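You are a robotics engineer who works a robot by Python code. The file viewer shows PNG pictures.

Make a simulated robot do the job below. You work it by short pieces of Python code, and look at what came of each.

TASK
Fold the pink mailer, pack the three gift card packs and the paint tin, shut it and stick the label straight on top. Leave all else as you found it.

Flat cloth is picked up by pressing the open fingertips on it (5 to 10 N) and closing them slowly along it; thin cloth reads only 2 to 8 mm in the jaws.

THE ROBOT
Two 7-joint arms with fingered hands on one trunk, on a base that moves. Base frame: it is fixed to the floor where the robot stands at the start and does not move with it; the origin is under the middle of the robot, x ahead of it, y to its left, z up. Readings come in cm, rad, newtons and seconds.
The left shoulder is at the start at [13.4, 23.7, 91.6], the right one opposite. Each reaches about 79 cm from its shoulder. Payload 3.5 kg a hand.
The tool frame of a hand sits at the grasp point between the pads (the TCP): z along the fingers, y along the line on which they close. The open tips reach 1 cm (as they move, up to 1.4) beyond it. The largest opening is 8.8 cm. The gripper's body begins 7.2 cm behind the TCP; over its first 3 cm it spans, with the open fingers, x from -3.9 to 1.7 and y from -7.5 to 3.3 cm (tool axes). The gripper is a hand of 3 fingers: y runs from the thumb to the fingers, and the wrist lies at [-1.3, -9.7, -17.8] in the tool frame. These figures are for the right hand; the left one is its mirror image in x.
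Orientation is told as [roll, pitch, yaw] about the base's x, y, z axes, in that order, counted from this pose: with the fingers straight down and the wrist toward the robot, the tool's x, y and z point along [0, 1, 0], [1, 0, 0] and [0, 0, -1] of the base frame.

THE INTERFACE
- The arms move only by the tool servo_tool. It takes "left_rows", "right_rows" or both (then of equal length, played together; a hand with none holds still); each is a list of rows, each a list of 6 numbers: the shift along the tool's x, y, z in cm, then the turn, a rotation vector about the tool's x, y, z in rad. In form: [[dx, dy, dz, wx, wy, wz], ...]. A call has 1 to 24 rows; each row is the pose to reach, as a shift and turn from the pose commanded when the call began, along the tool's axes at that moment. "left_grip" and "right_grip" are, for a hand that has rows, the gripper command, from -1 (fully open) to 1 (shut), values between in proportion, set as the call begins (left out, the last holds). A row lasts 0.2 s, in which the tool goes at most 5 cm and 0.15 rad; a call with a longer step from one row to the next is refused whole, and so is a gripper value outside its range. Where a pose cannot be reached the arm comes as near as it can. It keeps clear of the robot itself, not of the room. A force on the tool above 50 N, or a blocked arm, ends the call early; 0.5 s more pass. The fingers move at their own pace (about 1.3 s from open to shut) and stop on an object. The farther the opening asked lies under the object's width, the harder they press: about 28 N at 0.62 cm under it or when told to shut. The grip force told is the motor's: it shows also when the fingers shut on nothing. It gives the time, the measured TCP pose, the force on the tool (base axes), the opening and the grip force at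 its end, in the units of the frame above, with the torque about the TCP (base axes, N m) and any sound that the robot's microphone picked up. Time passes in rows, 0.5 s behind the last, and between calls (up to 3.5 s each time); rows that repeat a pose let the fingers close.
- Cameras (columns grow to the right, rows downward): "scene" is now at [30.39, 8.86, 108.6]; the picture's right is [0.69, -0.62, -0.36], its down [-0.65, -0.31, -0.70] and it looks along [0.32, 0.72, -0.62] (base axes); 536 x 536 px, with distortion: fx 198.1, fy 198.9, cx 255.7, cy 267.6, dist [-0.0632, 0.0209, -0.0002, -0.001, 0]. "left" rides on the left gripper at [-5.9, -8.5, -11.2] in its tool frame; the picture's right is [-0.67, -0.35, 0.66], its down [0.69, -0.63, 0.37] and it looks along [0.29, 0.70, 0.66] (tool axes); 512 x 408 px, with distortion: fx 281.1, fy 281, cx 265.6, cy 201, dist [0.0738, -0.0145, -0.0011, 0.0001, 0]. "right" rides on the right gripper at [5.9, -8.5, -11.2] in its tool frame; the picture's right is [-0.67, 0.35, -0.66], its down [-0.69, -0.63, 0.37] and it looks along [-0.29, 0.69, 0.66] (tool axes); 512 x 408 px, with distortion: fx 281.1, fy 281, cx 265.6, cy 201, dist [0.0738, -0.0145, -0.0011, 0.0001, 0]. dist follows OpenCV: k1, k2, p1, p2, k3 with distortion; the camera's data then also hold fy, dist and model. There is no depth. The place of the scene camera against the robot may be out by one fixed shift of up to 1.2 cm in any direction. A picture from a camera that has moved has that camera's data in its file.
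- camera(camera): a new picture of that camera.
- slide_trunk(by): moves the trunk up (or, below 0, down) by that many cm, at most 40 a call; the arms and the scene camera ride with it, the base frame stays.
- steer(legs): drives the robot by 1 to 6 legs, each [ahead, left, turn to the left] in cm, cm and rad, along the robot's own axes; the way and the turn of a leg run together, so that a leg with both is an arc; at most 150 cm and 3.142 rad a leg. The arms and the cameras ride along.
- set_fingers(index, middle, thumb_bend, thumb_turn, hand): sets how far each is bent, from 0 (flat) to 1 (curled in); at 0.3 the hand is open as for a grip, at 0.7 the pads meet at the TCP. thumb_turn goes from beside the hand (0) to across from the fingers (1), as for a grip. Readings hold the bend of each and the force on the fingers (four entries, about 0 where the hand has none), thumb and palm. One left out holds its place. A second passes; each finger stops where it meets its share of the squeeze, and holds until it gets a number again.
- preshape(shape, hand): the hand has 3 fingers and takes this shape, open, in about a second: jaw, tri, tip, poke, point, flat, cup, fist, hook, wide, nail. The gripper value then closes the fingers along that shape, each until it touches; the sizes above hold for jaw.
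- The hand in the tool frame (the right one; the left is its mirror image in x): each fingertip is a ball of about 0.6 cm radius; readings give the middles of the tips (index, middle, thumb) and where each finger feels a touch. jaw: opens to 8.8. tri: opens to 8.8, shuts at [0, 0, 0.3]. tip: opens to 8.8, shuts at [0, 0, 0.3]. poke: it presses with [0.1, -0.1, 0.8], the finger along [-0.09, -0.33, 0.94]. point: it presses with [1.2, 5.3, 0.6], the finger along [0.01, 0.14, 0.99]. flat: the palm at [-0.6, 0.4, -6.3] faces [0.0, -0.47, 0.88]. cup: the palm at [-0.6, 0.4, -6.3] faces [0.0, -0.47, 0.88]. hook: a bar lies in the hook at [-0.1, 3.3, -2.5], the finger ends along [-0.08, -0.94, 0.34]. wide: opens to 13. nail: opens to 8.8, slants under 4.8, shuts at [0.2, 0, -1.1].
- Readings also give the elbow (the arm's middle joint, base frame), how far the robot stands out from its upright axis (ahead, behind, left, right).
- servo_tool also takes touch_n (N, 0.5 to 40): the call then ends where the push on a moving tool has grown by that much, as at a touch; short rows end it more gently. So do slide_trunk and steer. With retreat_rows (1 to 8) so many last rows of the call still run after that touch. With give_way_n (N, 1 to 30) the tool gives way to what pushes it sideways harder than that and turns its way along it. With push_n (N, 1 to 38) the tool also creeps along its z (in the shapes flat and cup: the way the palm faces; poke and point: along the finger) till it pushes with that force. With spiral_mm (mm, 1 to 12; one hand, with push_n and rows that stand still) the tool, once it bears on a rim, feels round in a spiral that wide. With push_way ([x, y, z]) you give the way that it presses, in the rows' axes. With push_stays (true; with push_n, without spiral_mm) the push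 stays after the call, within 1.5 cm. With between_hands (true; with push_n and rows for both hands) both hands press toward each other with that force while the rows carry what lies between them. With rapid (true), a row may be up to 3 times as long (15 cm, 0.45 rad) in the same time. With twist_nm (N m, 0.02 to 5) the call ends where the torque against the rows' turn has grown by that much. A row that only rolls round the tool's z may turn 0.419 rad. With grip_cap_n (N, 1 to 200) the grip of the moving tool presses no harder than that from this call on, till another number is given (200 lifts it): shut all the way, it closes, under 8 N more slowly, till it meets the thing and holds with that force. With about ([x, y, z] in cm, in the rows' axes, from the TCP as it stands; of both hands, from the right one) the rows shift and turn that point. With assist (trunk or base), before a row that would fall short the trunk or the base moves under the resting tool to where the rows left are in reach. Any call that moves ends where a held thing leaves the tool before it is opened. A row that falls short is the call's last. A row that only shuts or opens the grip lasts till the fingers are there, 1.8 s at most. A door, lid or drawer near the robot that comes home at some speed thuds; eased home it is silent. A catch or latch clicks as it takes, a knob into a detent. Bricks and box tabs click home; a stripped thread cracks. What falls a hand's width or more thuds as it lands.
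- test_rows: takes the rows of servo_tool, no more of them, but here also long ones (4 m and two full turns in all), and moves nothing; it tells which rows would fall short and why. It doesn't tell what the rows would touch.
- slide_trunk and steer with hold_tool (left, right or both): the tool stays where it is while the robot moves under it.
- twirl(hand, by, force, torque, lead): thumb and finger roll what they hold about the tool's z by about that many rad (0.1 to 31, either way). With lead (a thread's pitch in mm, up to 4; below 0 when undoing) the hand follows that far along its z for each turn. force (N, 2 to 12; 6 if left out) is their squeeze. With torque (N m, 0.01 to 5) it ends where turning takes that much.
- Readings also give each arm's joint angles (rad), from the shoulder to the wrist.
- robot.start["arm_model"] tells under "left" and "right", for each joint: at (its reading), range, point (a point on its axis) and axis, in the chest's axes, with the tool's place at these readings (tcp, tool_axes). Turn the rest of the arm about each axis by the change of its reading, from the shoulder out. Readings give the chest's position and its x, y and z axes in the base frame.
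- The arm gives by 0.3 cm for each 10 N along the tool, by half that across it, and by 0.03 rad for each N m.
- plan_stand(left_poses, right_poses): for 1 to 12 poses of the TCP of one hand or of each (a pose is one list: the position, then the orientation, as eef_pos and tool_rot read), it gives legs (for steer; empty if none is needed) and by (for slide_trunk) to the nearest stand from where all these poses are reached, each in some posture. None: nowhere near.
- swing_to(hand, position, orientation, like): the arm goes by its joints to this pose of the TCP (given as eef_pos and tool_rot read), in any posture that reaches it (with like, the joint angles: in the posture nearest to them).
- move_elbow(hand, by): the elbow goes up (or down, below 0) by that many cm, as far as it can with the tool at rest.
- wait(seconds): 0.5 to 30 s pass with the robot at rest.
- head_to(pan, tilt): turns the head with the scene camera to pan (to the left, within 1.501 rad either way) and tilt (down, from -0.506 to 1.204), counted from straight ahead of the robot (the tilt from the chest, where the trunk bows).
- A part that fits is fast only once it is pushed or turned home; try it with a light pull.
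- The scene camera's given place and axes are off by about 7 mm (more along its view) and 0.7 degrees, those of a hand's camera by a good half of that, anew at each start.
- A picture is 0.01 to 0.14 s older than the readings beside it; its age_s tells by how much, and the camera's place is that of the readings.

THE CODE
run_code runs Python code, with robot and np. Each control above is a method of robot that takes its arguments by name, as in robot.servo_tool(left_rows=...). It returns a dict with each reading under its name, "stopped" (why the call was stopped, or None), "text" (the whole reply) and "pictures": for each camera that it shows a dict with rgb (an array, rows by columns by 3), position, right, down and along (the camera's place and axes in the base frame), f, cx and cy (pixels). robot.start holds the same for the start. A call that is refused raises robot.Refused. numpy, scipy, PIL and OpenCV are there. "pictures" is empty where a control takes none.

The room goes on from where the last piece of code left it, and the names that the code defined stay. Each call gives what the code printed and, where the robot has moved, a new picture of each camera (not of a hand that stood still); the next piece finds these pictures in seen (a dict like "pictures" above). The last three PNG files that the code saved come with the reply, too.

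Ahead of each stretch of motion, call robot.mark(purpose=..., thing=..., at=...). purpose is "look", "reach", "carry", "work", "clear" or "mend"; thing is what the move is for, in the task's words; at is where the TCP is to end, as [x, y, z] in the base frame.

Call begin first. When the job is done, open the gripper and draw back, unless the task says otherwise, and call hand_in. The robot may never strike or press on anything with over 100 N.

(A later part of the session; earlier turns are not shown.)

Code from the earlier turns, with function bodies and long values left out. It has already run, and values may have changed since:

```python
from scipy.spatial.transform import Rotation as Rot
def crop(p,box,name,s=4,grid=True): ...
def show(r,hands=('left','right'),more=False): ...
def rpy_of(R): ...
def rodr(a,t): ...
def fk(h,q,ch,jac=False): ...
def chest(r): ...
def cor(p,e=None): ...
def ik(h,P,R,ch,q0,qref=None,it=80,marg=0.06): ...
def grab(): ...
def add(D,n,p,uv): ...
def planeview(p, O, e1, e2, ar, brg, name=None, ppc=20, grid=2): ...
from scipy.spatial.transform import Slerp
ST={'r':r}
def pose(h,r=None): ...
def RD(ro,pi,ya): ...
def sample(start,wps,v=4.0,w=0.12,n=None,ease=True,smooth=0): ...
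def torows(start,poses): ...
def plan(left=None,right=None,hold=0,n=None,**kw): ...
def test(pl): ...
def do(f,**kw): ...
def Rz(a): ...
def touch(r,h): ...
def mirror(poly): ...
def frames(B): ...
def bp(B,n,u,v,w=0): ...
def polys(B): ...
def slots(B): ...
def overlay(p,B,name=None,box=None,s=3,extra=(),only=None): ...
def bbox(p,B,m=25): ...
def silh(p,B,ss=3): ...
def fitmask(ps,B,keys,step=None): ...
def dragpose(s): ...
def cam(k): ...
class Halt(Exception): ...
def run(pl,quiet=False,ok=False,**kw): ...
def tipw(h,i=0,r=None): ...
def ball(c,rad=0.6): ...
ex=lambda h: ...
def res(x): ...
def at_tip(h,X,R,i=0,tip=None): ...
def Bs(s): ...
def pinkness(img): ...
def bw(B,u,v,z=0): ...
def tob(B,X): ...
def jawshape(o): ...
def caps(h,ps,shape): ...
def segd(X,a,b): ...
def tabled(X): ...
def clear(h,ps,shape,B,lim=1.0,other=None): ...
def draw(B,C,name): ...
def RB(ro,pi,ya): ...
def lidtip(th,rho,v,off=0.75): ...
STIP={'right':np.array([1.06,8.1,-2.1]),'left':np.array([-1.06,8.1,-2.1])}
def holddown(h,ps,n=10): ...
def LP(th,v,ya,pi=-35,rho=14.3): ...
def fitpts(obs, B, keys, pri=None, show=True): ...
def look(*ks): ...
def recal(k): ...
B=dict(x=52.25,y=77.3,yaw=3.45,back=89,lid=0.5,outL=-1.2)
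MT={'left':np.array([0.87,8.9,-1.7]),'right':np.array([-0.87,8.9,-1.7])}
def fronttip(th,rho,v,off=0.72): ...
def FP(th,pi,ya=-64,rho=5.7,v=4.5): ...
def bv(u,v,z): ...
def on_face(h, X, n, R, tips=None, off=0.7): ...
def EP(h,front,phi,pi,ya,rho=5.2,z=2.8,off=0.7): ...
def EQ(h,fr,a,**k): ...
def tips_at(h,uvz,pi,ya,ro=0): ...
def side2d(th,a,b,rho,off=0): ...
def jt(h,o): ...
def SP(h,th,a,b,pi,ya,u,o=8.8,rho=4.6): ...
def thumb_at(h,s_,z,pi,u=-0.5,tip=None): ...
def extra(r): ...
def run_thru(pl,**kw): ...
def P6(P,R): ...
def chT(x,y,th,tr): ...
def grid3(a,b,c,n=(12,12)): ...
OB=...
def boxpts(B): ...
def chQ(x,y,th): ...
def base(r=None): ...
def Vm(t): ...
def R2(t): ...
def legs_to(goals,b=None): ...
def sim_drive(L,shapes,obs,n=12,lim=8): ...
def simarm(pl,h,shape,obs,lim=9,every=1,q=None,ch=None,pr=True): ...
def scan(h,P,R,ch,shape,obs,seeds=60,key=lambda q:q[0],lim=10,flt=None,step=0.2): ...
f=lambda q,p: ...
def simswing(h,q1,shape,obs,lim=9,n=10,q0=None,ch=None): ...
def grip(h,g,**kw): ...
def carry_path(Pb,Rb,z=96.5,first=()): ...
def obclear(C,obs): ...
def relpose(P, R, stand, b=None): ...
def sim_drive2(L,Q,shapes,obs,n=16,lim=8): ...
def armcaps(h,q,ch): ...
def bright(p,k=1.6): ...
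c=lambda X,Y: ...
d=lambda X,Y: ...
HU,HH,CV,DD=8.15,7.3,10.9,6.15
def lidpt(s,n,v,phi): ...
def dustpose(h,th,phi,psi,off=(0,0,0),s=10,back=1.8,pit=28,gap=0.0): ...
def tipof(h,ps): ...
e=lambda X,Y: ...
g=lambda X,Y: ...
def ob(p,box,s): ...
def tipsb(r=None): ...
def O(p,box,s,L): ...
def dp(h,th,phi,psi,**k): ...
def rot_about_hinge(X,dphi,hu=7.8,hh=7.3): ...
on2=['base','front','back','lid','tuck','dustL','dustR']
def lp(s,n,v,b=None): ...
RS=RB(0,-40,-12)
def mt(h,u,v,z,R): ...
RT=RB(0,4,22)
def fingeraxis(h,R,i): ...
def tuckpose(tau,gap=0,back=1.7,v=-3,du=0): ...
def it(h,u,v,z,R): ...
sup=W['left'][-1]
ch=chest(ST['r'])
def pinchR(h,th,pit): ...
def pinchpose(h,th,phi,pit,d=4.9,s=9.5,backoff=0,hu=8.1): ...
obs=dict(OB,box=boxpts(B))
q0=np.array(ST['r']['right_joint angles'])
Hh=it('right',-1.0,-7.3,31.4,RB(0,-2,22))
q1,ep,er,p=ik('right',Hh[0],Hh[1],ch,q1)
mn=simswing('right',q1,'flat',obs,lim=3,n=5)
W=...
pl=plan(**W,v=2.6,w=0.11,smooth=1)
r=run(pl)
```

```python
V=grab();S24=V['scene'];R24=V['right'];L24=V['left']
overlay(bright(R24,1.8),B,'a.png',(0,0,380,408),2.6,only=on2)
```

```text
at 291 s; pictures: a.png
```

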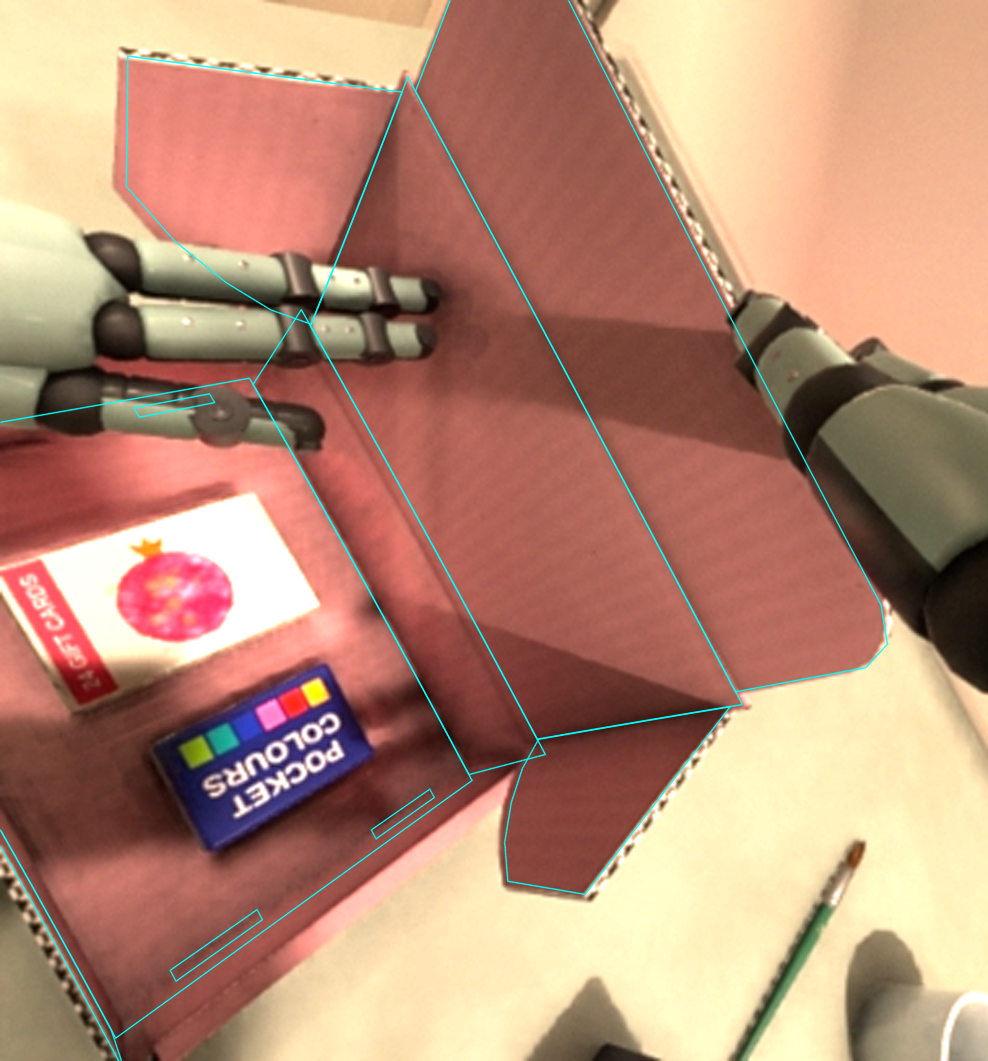

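```python
pl={'right':[tuckpose(x,du=-0.15) for x in (0,6,14,23,33,43,53,63,73,82,90,97,102,104)]}
robot.mark(purpose='work',thing='pink mailer',at=[float(v) for v in pl['right'][-1][0]])
r=run(pl);show(r,('left',));tipsb()
```

```text
t 294.3 stopped None
right pos [54.11, 48.46, 101.12] rot [0.003, 0.044, 0.4] F [-0.7, 0.7, 8.9] open 8.05 gf 0.0 ff [4.0, 4.2, 0.0, 0.1, 0.0, 0.0]
   q [1.227, 0.733, -1.08, 2.143, 1.395, -1.789, 1.726] elbow [43.63, 15.35, 115.64] tips [[1.1, 7.92, -1.98], [-0.87, 9.05, -1.93], [3.41, 4.76, -3.96]] T [0.28, -0.68, 0.04]
  | right joints allow a turn about the tool's z of: [0.873, -2.443] | heard: click, click
   miss right [0.02  0.031 0.374] 1.5
t 294.3 stopped None
left pos [60.07, 62.22, 92.01] rot [0.003, -0.693, -0.197] F [-0.4, 0.0, -0.2] open 0.03 gf 0.0 ff [0.1, 0.1, 0.1, 0.1, 0.0, 0.0]
  | right joints allow a turn about the tool's z of: [0.873, -2.443] | heard: click, click
left index [ 5.15  4.56 18.68] touch []
right index [ 1.41 -3.04 22.48] touch [[1.39, -3.03, 22.04], [3.2, -4.46, 21.94], None]
at 294 s; pictures: scene, right
```

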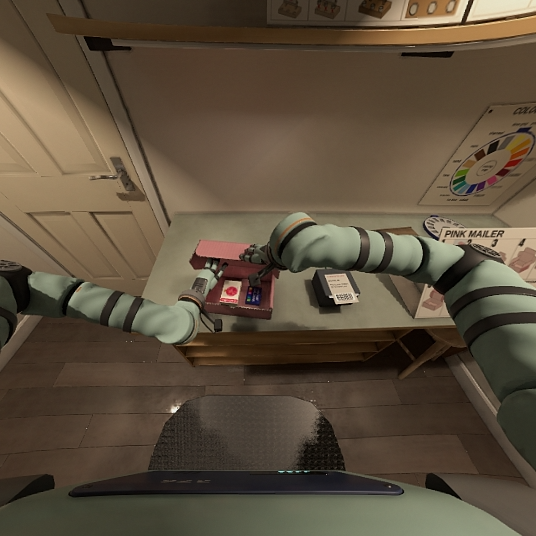

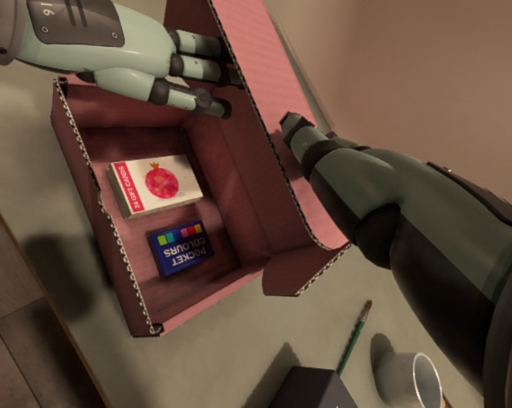

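```python
V=look('scene','left','right');S25=V['scene'];R25=V['right'];L25=V['left']
crop(bright(R25,1.8),(30,0,380,360),'a.png',s=3)
crop(bright(L25,1.8),(0,0,512,408),'b.png',s=2)
crop(bright(S25,1.4),(180,225,300,330),'c.png',s=8)
```

```text
at 294 s; pictures: a.png, b.png, c.png
```

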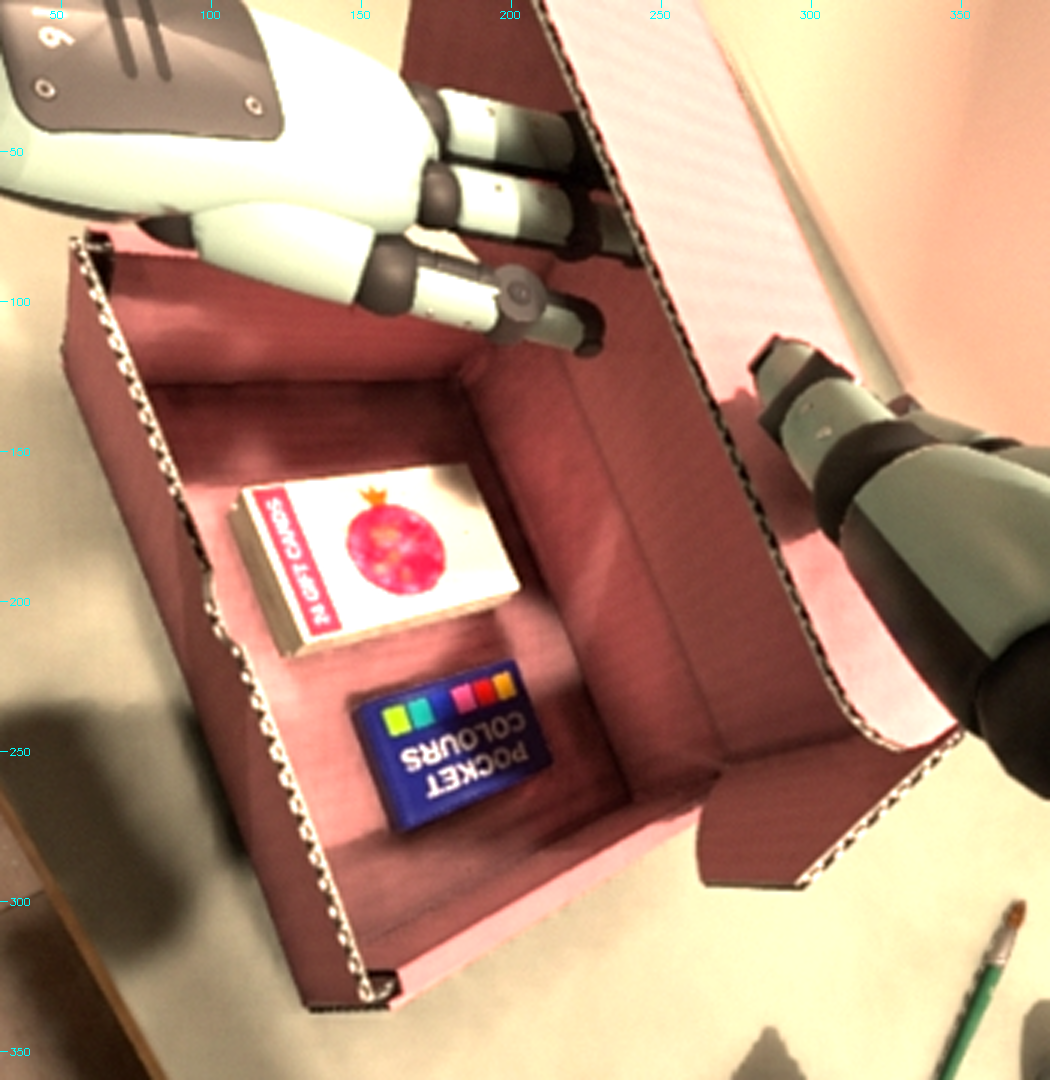

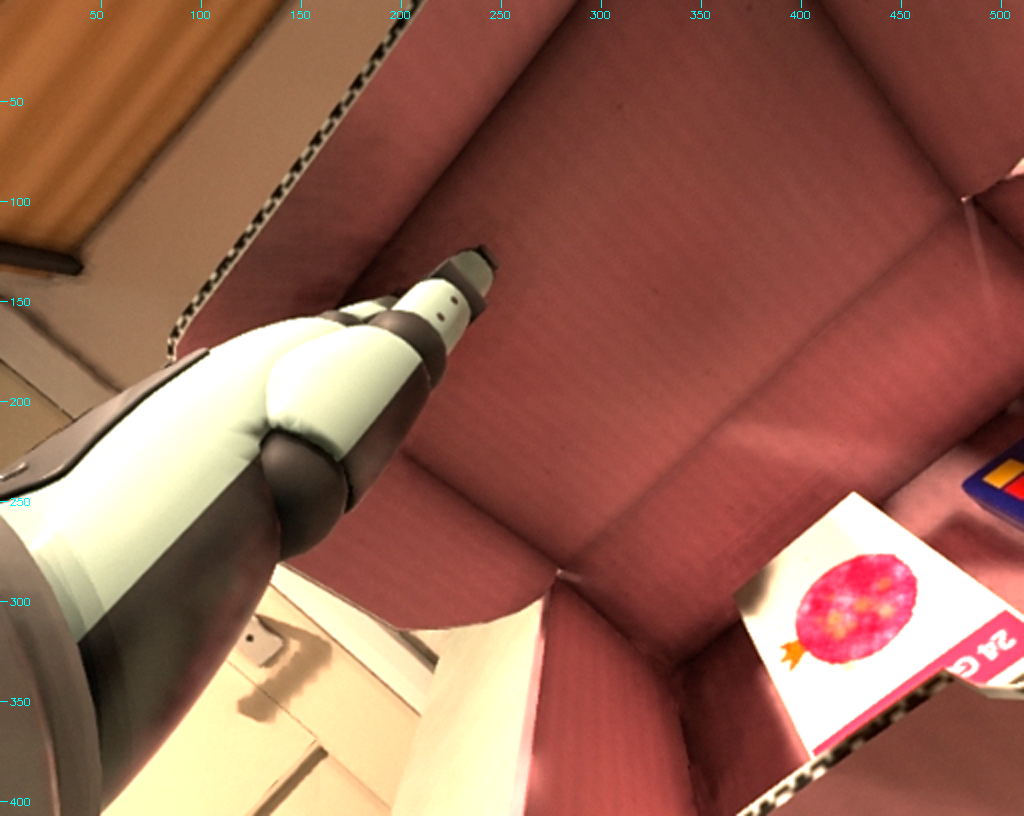

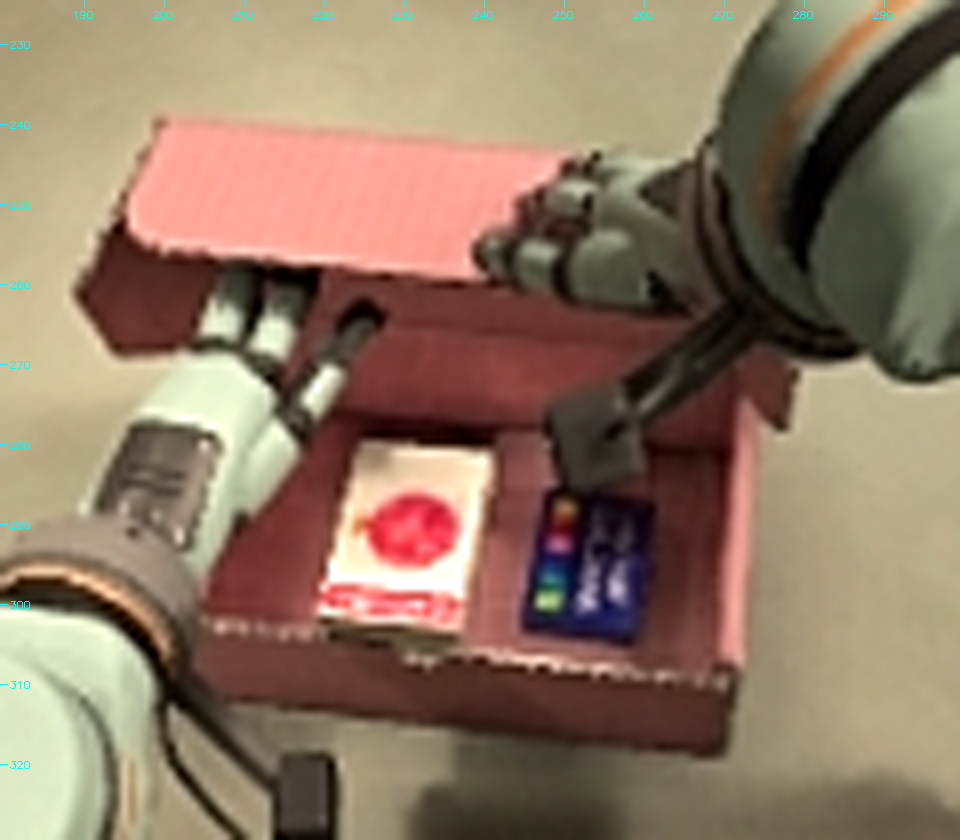

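```python
obsv=O(R25,(30,0),3,[(805,886,'dustR',(26.9,-17.05)),(706,886,'dustR',(21.4,-17.05)),(722,768,'lid',(14.95,-10.95)),(306,1008,'base',(-7.82,-11.95)),(390,1008,'outR',(-7.82,-19.15)),(65,365,'base',(-7.82,11.95)),(76,238,'front',(-14.95,11.6)),(208,572,'front',(-14.95,1.1)),(236,648,'front',(-14.95,-1.1)),(632,800,'base',(7.6,-11.2))])+\
 O(L25,(0,0),2,[(559,572,'lid',(14.95,10.95)),(966,200,'lid',(14.95,-10.95)),(948,675,'front',(-14.95,1.1))])+\
 O(S25,(180,225),8,[(727,757,'base',(-7.8,-11.9)),(160,122,'lid',(29.8,10.85)),(76,290,'dustL',(26.9,17.05)),(115,352,'dustL',(21.4,17.05)),(150,248,'tuck',(36.5,9.0)),(738,668,'outR',(-7.82,-19.15))])+\
 O(R25,(30,0),3,[(850,712,'tuck',(36.55,-8.9))])
B1=fitpts(obsv,dict(B,tuck=90,yaw=-6),['x','y','yaw','back','lid','dustL','dustR','front','tuck'],pri={'x':3,'y':3,'yaw':10})
overlay(bright(R25,1.8),B1,'a.png',(30,0,380,360),2.8,only=on2)
```

```text
{'x': 61.45, 'y': 55.77, 'yaw': -6.96, 'back': 91.18, 'lid': 13.95, 'outL': 90, 'front': 85.68, 'efL': 90, 'ebL': 90, 'strL': 90, 'inL': 90, 'efR': 90, 'ebR': 90, 'outR': 90, 'strR': 90, 'inR': 90, 'dustL': 64.97, 'dustR': 71.02, 'tuck': 71.05} 
 resid [-0.1  0.4  0.1 -0.5  3.6  0.3  0.1  1.   0.5 -0.7 -1.4 -1.3  0.  -0.7  1.2  0.1  1.3 -0.8  1.5  1.  -2.1  0.1  0.2 -1.3  0.2  1.2  0.1 -0.2 -0.6 -1.2 -0.5
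 -0.2  0.6  0.2 -0.4 -0.2  0.5  0.2  0.1  0.9]
at 294 s; pictures: a.png
```

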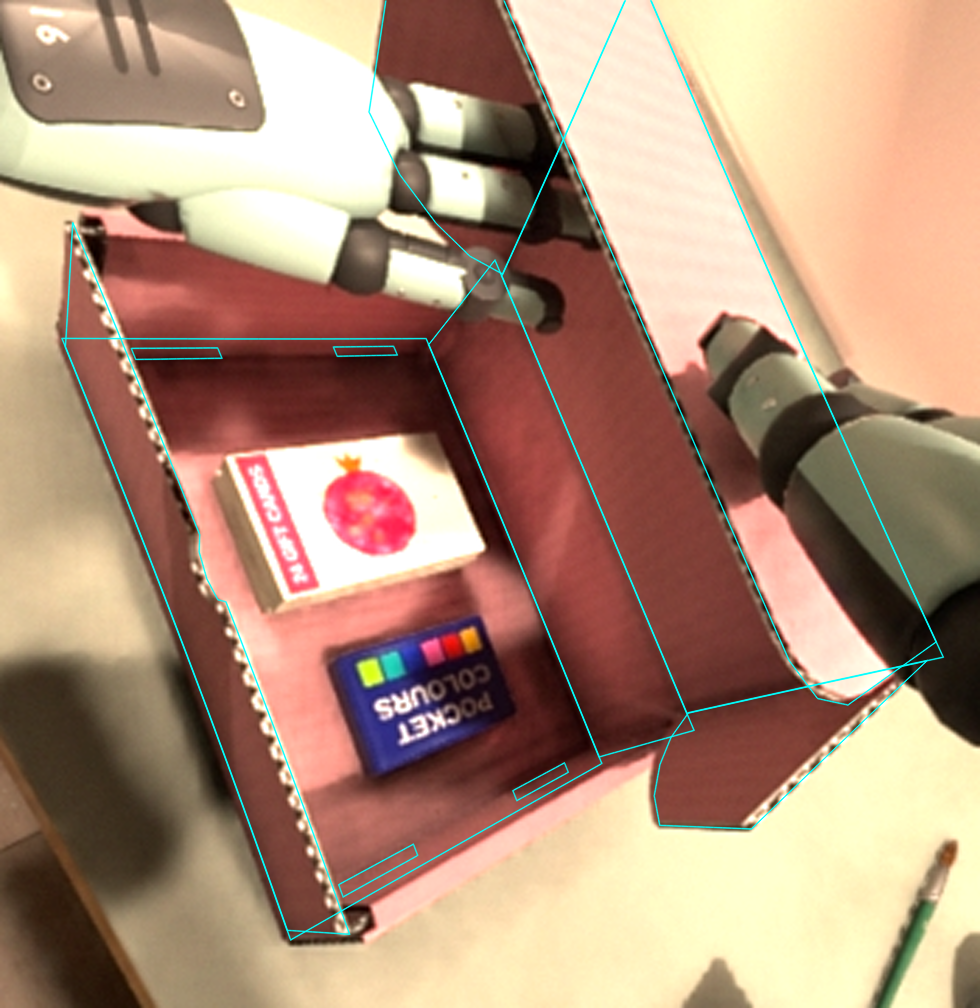

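```python
B.update(B1)
def ride(ps,panel,b0,b1):
    R0,t0=frames(b0)[panel];R1,t1=frames(b1)[panel];M=R1@R0.T
    return (M@(ps[0]-t0)+t1,M@ps[1])
ps0=pose('right');PL0=pose('left')
st=[(13.3,73.5),(12.2,78),(11,83.5),(10,89),(9,94.5),(8.3,99),(8,102)]
bs=[dict(B,lid=a,tuck=t_) for a,t_ in st]
RLw=RB(0,-42,-14)
tl=tob(B,PL0[0]+PL0[1]@MT['left']);print(tl)
plL=sample(PL0,[mt('left',tl[0]-2.5,tl[1]+0.2,tl[2]-1.3,PL0[1]),mt('left',-5.5,tl[1]+1.5,16.3,RLw)],n=len(st),smooth=1)
pl={'right':[ride(ps0,'tuck',B,b_) for b_ in bs],'left':plL}
for b_,a_,c_ in zip(bs,pl['left'],pl['right']): print(np.round(c_[0],1),np.round(tob(B,c_[0]+c_[1]@STIP['right']),1),clear('left',a_,'flat',b_,1.0),[x for x in clear('right',c_,'flat',b_,1.0,other=caps('left',a_,'flat')) if x[1]!='tuck'])
simarm(pl,'right','flat',OB,every=3,lim=5);simarm(pl,'left','flat',OB,every=3,lim=5);t=test(pl)
```

```text
[ 3.657  6.663 18.736]
[ 54.3  48.4 100.9] [ 0.3 -3.2 22.5] [] []
[ 54.7  48.4 100.3] [ 0.5 -3.2 22.4] [] []
[55.1 48.3 99.7] [ 0.8 -3.2 22.2] [] []
[55.6 48.3 99. ] [ 1.  -3.2 22. ] [] []
[56.1 48.2 98.3] [ 1.3 -3.2 21.7] [] []
[56.6 48.2 97.7] [ 1.5 -3.2 21.5] [] []
[56.9 48.1 97.3] [ 1.6 -3.2 21.4] [] []
0 [ 54.3  48.4 100.9] err 0.0 q [ 1.22  0.72 -1.09  2.14  1.35 -1.79  1.72] elb [ 44.  15. 115.] {}
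3 [55.6 48.3 99. ] err 0.0 q [ 1.14  0.7  -1.16  2.18  1.03 -1.8   1.75] elb [ 43.  15. 113.] {}
6 [56.9 48.1 97.3] err 0.0 q [ 1.08  0.68 -1.26  2.18  0.72 -1.79  1.76] elb [ 42.  16. 110.] {}
0 [59.2 62.4 91.5] err 0.0 q [ 1.13  0.89 -1.76  2.11  2.17  1.64 -1.63] elb [ 41.  92. 113.] {}
3 [55.1 63.9 90.1] err 0.0 q [ 1.05  0.96 -1.83  2.19  2.    1.63 -1.6 ] elb [ 39.  94. 113.] {}
6 [51.6 65.7 89.4] err 0.0 q [ 0.99  1.05 -1.91  2.23  1.82  1.55 -1.51] elb [ 36.  97. 113.] {}
7 rows: every row is in reach
left fingertips at the last pose, as now bent (base frame): [[55.7, 63.1, 96.2], [57.2, 64.5, 96.2], [51.4, 62.1, 95.2]]
right fingertips at the last pose, as now bent (base frame): [[62.5, 52.3, 100.8], [64.2, 50.9, 101.6], [58.1, 53.2, 101.3]]
at 294 s; pictures: scene
```

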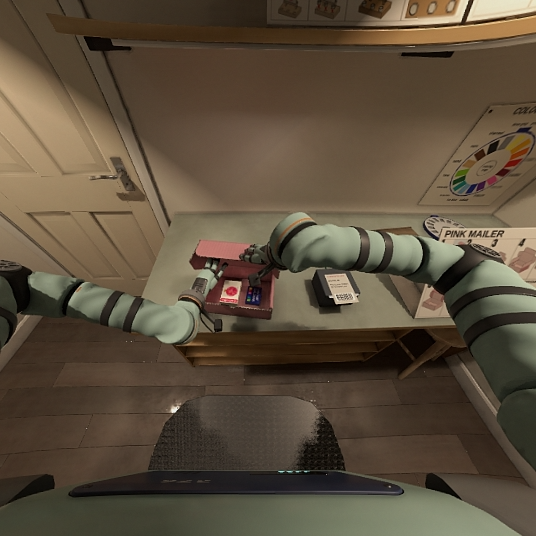

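```python
robot.mark(purpose='work',thing='pink mailer',at=[float(v) for v in pl['right'][-1][0]])
r=run(pl);tipsb()
V=look('scene','left','right');S26=V['scene'];R26=V['right'];L26=V['left']
overlay(bright(R26,1.8),bs[-1],'a.png',(0,0,400,408),2.5,only=on2)
overlay(bright(L26,1.8),bs[-1],'b.png',(60,0,512,360),2.3,only=on2)
overlay(bright(S26,1.4),bs[-1],'c.png',(180,225,300,330),8,only=on2)
```

```text
t 296.9 stopped None
right pos [56.5, 48.13, 97.12] rot [-0.22, -0.331, 0.436] F [-1.3, 1.4, 7.1] open 8.05 gf 0.1 ff [1.4, 6.5, 0.1, 0.0, 0.0, 0.1]
   q [1.07, 0.681, -1.262, 2.201, 0.707, -1.805, 1.766] elbow [42.05, 15.36, 110.38] tips [[0.98, 7.9, -1.83], [-0.91, 9.02, -1.86], [3.41, 4.76, -3.96]] T [0.19, -0.65, 0.14]
left pos [51.81, 65.68, 89.13] rot [-0.002, -0.735, -0.361] F [0.3, -0.2, 0.3] open 0.03 gf 0.0 ff [0.1, 0.0, 0.1, 0.0, 0.0, 0.1]
   q [0.988, 1.04, -1.909, 2.231, 1.815, 1.567, -1.524] elbow [36.72, 96.85, 112.64] tips [[-1.02, 8.18, -2.23], [0.98, 8.9, -1.68], [-3.4, 4.82, -3.8]] T [-0.02, 0.0, 0.03]
  | left joints allow a turn about the tool's z of: [2.443, -4.189] | right joints allow a turn about the tool's z of: [1.396, -5.411]
   miss right [-0.38   0.008 -0.184] 0.2
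   miss left [ 0.256 -0.006 -0.221] 0.2
left index [-6.57  6.6  16.  ] touch []
right index [ 1.2  -3.35 20.9 ] touch [[1.27, -3.36, 20.54], [3.15, -4.54, 21.3], None]
at 297 s; pictures: scene, right, left, a.png, b.png, c.png
```

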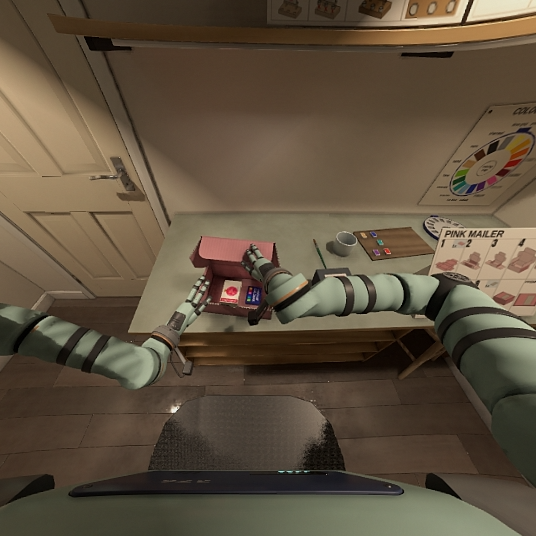

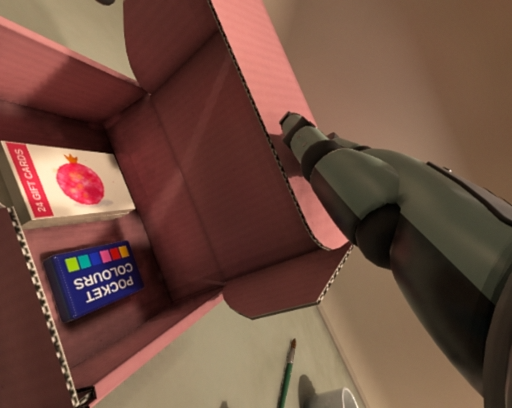

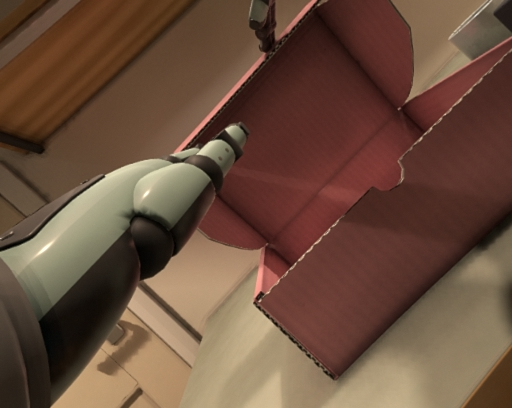

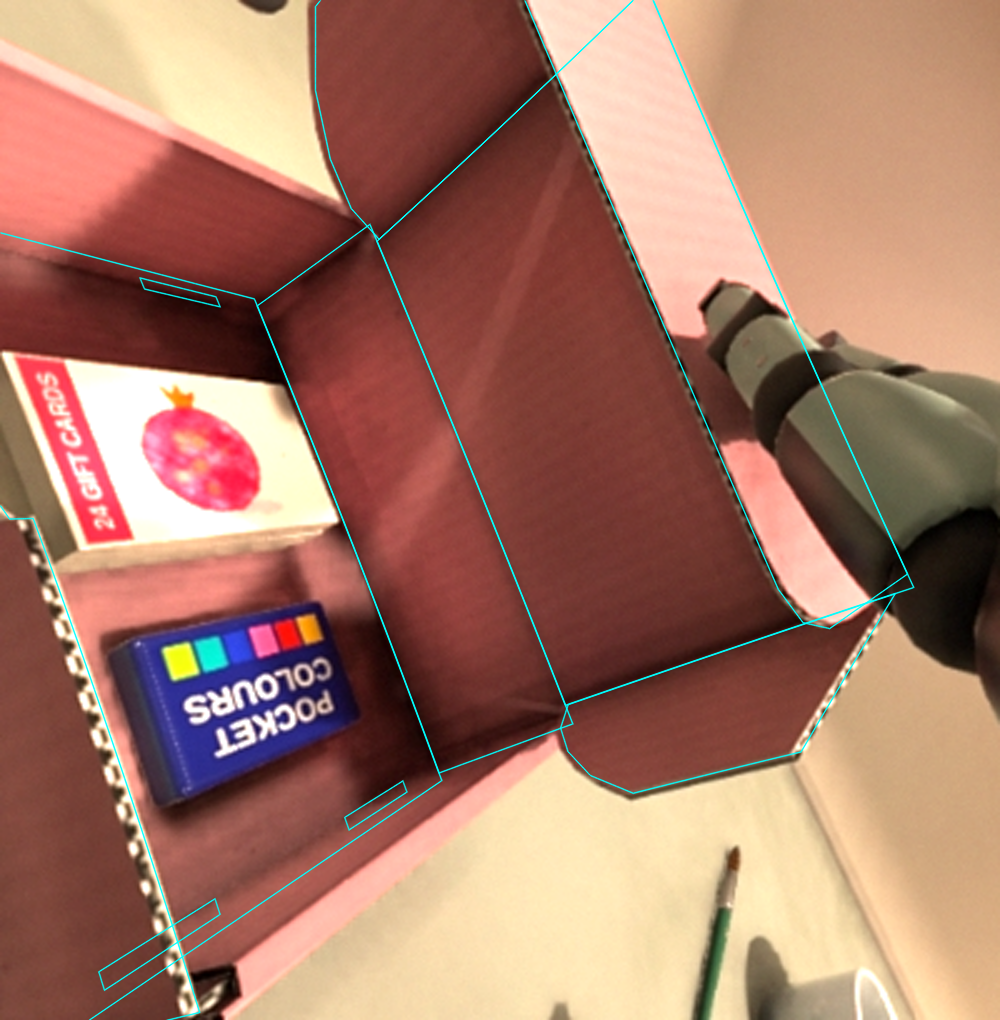

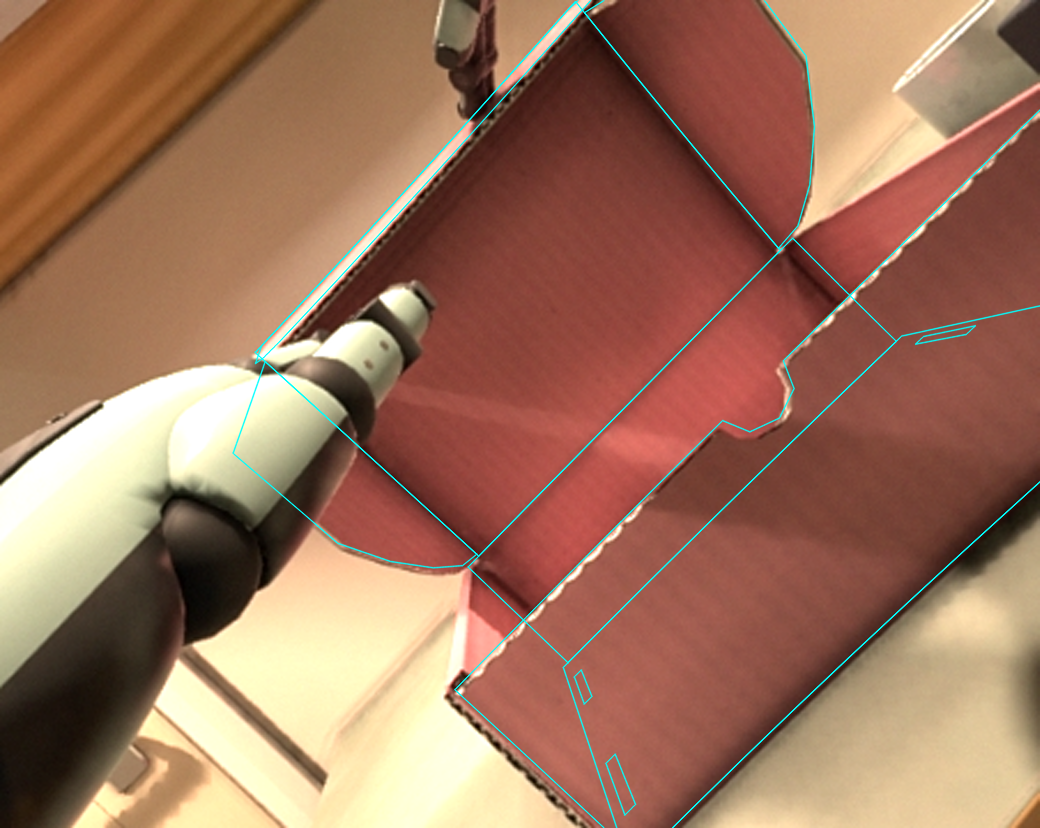

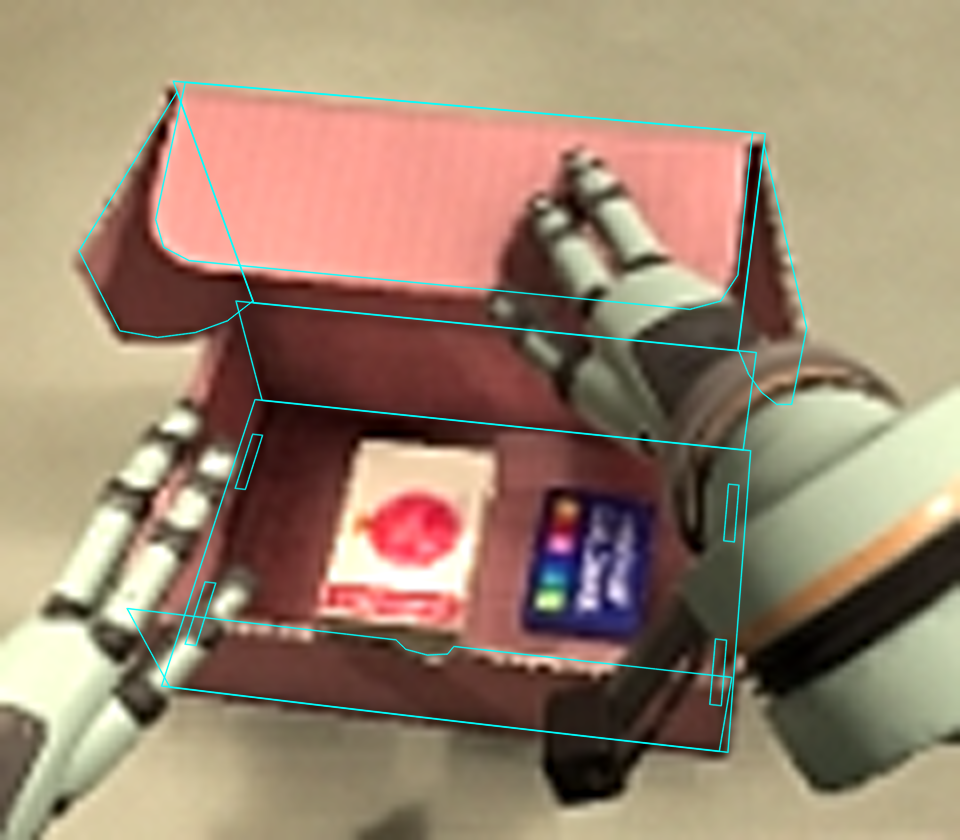

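```python
B.update(lid=8.5,tuck=102,x=61.4)
Brel=dict(B,lid=8,back=88,tuck=71)
P,R=pose('right')
WRp=pinchpose('right',71,6,20,backoff=8);WLp=pinchpose('left',65,6,20,backoff=8)
Rm=Slerp([0,1],Rot.from_matrix([R,WRp[1]]))
W=dict(right=[(P+bv(-0.8,0,2.6),R),(P+bv(-2.5,-5,4.5),Rm(0.3).as_matrix()),WRp],left=[WLp])
pl=plan(**W,v=3.5,w=0.13,smooth=1)
for a_,c_ in zip(pl['left'],pl['right']): print(np.round(c_[0],1),np.round(a_[0],1),clear('left',a_,'flat',Brel,1.0),clear('right',c_,'flat',Brel,1.0,other=caps('left',a_,'flat')))
Q={h:simarm(pl,h,'flat',OB,every=3,lim=5) for h in pl};t=test(pl)
for h,ps in (('right',WRp),('left',WLp)): print(clear(h,ps,8.8,Brel,2))
for h,th in (('right',71),('left',65)):
    L_=[pinchpose(h,th,6,20,backoff=b) for b in (6,3,0)]+[pinchpose(h,*a) for a in ((82,6,20),(96,6,20),(96,24,10),(96,42,0))]
    print(h);simarm({h:L_},h,3,OB,q=Q[h],lim=5)
```

```text
[56.  48.  98.6] [52.1 66.  89.6] [] [('idx1', 'tuck', 0.6), ('idx2', 'tuck', -0.0), ('mid1', 'tuck', -0.3), ('mid2', 'tuck', -0.5)]
[55.4 47.3 99.8] [52.6 66.4 90.2] [] [('idx2', 'tuck', -0.3), ('mid2', 'tuck', 0.4)]
[ 54.8  46.3 100.5] [53.1 66.9 90.9] [] [('idx2', 'tuck', 0.9), ('mid2', 'tuck', 1.0)]
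[ 54.2  45.1 101. ] [53.7 67.3 91.7] [] []
[ 53.7  44.  101.3] [54.2 67.8 92.4] [] []
[ 53.6  43.4 101.4] [54.7 68.3 93.1] [] []
[ 53.7  43.1 101.2] [55.3 68.8 93.8] [] []
[ 53.9  42.9 100.9] [55.8 69.2 94.6] [] []
[ 54.1  42.7 100.7] [56.3 69.7 95.3] [] []
[ 54.2  42.5 100.4] [56.9 70.2 96. ] [] []
[ 54.4  42.2 100.2] [57.4 70.6 96.7] [] []
[54.6 42.  99.9] [57.9 71.1 97.5] [] []
[54.8 41.8 99.7] [58.5 71.6 98.2] [] []
[54.9 41.6 99.4] [58.9 72.  98.8] [] []
[55.  41.5 99.3] [59.3 72.3 99.3] [] []
0 [52.1 66.  89.6] err 0.0 q [ 1.01  1.06 -1.93  2.22  1.8   1.51 -1.5 ] elb [ 36.  97. 113.] {}
3 [53.7 67.3 91.7] err 0.0 q [ 1.12  1.17 -2.01  2.17  1.65  1.29 -1.51] elb [ 36.  98. 117.] {}
6 [55.3 68.8 93.8] err 0.0 q [ 1.24  1.26 -2.07  2.11  1.45  1.08 -1.44] elb [ 35.  99. 121.] {}
9 [56.9 70.2 96. ] err 0.0 q [ 1.37  1.33 -2.13  2.02  1.16  0.91 -1.31] elb [ 35. 100. 124.] {}
12 [58.5 71.6 98.2] err 0.0 q [ 1.54  1.36 -2.22  1.92  0.79  0.85 -1.15] elb [ 35.  99. 127.] {}
14 [59.3 72.3 99.3] err 0.0 q [ 1.63  1.36 -2.27  1.87  0.61  0.85 -1.1 ] elb [ 35.  99. 129.] {}
0 [56.  48.  98.6] err 0.0 q [ 1.09  0.69 -1.23  2.23  0.77 -1.84  1.77] elb [ 42.  15. 111.] {}
3 [ 54.2  45.1 101. ] err 0.0 q [ 1.13  0.86 -1.32  2.41  0.61 -1.72  1.57] elb [ 41.  11. 114.] {}
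6 [ 53.7  43.1 101.2] err 0.8 q [ 1.16  1.03 -1.47  2.45  0.3  -1.43  1.31] elb [ 39.   8. 117.] {}
9 [ 54.2  42.5 100.4] err 0.0 q [ 1.21  1.12 -1.62  2.43 -0.04 -1.12  1.09] elb [ 38.   6. 119.] {}
12 [54.8 41.8 99.7] err 0.0 q [ 1.25  1.19 -1.74  2.36 -0.38 -0.82  0.93] elb [ 37.   5. 121.] {}
14 [55.  41.5 99.3] err 0.0 q [ 1.27  1.22 -1.77  2.32 -0.56 -0.67  0.87] elb [ 36.   4. 121.] {}
15 rows: every row is in reach
left fingertips at the last pose, as now bent (base frame): [[52.8, 66.6, 99.1], [53.4, 65.4, 100.7], [52.6, 70.7, 97.4]]
right fingertips at the last pose, as now bent (base frame): [[51.6, 48.7, 98.9], [52.1, 49.9, 100.5], [49.4, 44.9, 97.3]]
[]
[]
right
0 [56.9 41.9 98.6] err 0.0 q [ 1.27  1.18 -1.75  2.24 -0.59 -0.64  0.9 ] elb [ 37.   5. 121.] {}
1 [59.6 42.5 97.6] err 0.0 q [ 1.26  1.12 -1.72  2.12 -0.64 -0.57  0.94] elb [ 38.   6. 120.] {}
2 [62.4 43.1 96.5] err 0.0 q [ 1.24  1.06 -1.69  2.   -0.7  -0.51  0.98] elb [ 39.   7. 119.] {}
3 [62.3 44.  96.5] err 0.0 q [ 1.29  0.97 -1.74  2.06 -0.3  -0.87  0.88] elb [ 41.  10. 118.] {}
4 [62.4 45.2 96.5] err 0.0 q [ 1.25  0.81 -1.67  2.07  0.03 -1.28  0.87] elb [ 43.  13. 116.] {}
5 [59.9 45.5 94.3] err 0.0 q [ 1.12  0.74 -1.72  2.04 -0.19 -1.46  0.9 ] elb [ 41.  14. 111.] {}
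6 [58.3 45.7 91.4] err 0.0 q [ 1.01  0.65 -1.78  1.91 -0.42 -1.57  0.94] elb [ 40.  15. 107.] {}
left
0 [60.9 71.3 98.6] err 0.0 q [ 1.61  1.29 -2.24  1.81  0.64  0.86 -1.1 ] elb [ 37.  98. 128.] {}
1 [63.3 69.8 97.6] err 0.0 q [ 1.58  1.2  -2.21  1.71  0.67  0.87 -1.09] elb [ 39.  96. 127.] {}
2 [65.6 68.3 96.6] err 0.0 q [ 1.56  1.1  -2.19  1.6   0.69  0.88 -1.06] elb [ 41.  94. 125.] {}
3 [65.1 67.  96.5] err 0.0 q [ 1.34  1.2  -1.86  1.87  1.44  0.48 -1.62] elb [ 38.  97. 122.] {}
4 [64.9 65.8 96.5] err 0.0 q [ 1.33  1.14 -1.83  2.    2.17  0.7  -2.38] elb [ 39.  96. 121.] {}
5 [62.4 66.1 94.3] err 0.0 q [ 1.14  1.1  -1.79  2.    1.86  0.92 -2.48] elb [ 38.  97. 117.] {}
6 [60.8 66.3 91.4] err 0.0 q [ 0.97  1.02 -1.77  1.88  1.54  1.1  -2.53] elb [ 37.  96. 112.] {}
at 297 s; pictures: scene
```

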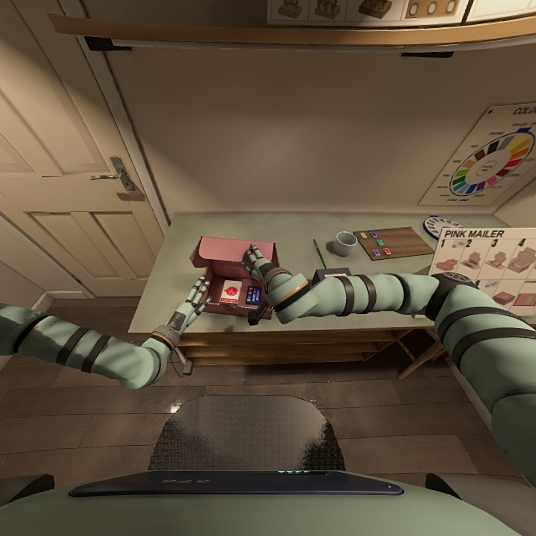

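```python
W=dict(right=[(P+bv(-1.2,0,3.8),R),(P+bv(-2.8,-6.5,5.2),Rm(0.3).as_matrix()),WRp],left=[WLp])
pl=plan(**W,v=3.0,w=0.135,smooth=1)
print([len(clear('right',c_,'flat',Brel,0.5)) for c_ in pl['right']]);t=test(pl);assert 'every row' in t['text']
robot.mark(purpose='reach',thing='pink mailer',at=[float(v) for v in pinchpose('right',71,6,20)[0]])
r=run(pl)
r=do('preshape',shape='jaw',hand='left');r=do('preshape',shape='jaw',hand='right');show(r)
```

```text
[3, 1, 0, 0, 0, 0, 0, 0, 0, 0, 0, 0, 0, 0]
14 rows: every row is in reach
left fingertips at the last pose, as now bent (base frame): [[52.8, 66.6, 99.1], [53.4, 65.4, 100.7], [52.6, 70.7, 97.4]]
right fingertips at the last pose, as now bent (base frame): [[51.6, 48.7, 98.9], [52.1, 49.9, 100.5], [49.4, 44.9, 97.3]]
t 300.4 stopped None
left pos [59.08, 72.12, 98.97] rot [1.223, -0.006, -2.131] F [0.5, -0.2, 0.0] open 0.03 gf 0.1 ff [0.1, 0.1, 0.0, 0.0, 0.0, 0.0]
   q [1.546, 1.389, -2.159, 1.883, 0.555, 0.808, -1.049] elbow [34.32, 99.73, 127.67] tips [[-1.02, 8.18, -2.23], [0.98, 8.9, -1.68], [-3.4, 4.82, -3.8]] T [0.0, -0.01, 0.02]
right pos [55.27, 41.23, 99.09] rot [-1.196, 0.001, 1.78] F [0.5, -0.2, 0.7] open 0.02 gf 0.0 ff [0.0, 0.0, 0.0, 0.0, 0.0, 0.0]
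   q [1.155, 1.239, -1.634, 2.32, -0.476, -0.597, 0.724] elbow [34.64, 3.69, 119.73] tips [[0.97, 7.98, -1.96], [-0.9, 8.88, -1.64], [3.41, 4.76, -3.96]] T [-0.02, -0.04, 0.01]
  | left joints allow a turn about the tool's z of: [4.887, -3.665] | right joints allow a turn about the tool's z of: [2.967, -1.745]
   miss left [-0.184 -0.178 -0.32 ] 0.4
   miss right [ 0.255 -0.266 -0.18 ] 1.5
t 302.2 stopped None
left pos [59.11, 72.09, 98.95] rot [1.223, -0.006, -2.131] F [0.2, -0.1, -0.2] open 8.25 gf 0.0 ff [0.0, 0.1, 0.0, 0.1, 0.1, 0.0]
right pos [55.31, 41.21, 99.08] rot [-1.196, -0.001, 1.778] F [0.0, -0.1, -0.1] open 8.3 gf 0.0 ff [0.0, 0.0, 0.0, 0.0, 0.0, 0.0]
at 302 s; pictures: scene, right, left
```

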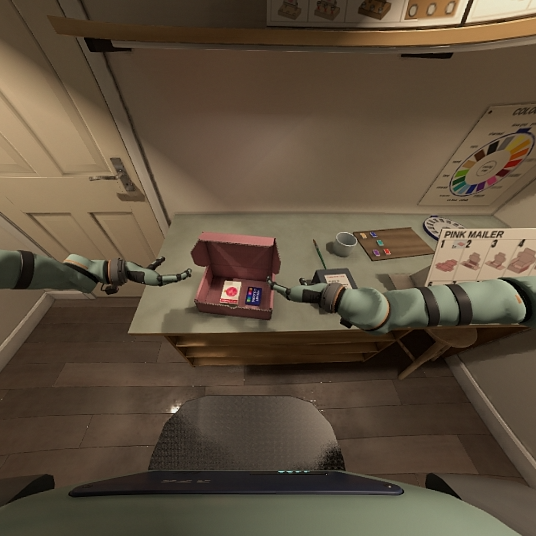

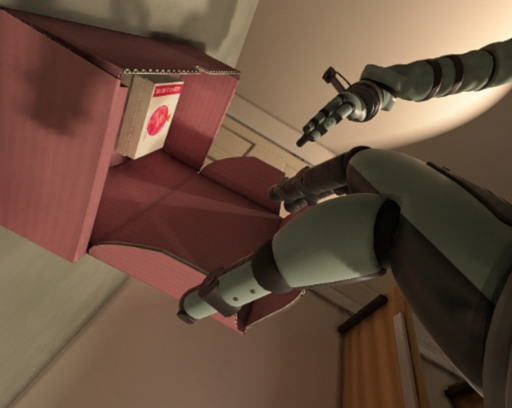

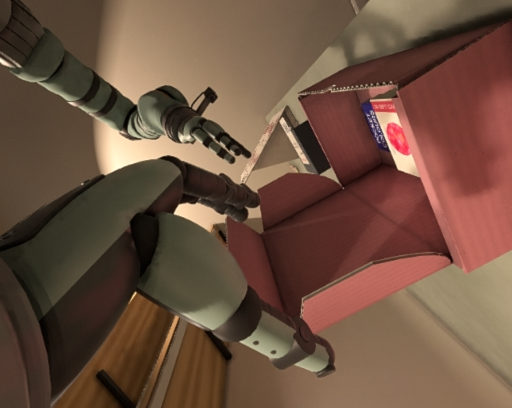

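```python
V=look('scene','left','right');S27=V['scene'];R27=V['right'];L27=V['left']
B.update(Brel)
overlay(bright(R27,1.7),B,'a.png',(0,0,340,345),3,only=on2)
overlay(bright(L27,1.7),B,'b.png',(200,10,512,345),3,only=on2)
overlay(bright(S27,1.4),B,'c.png',(180,222,300,330),8,only=on2)
```

```text
at 302 s; pictures: a.png, b.png, c.png
```

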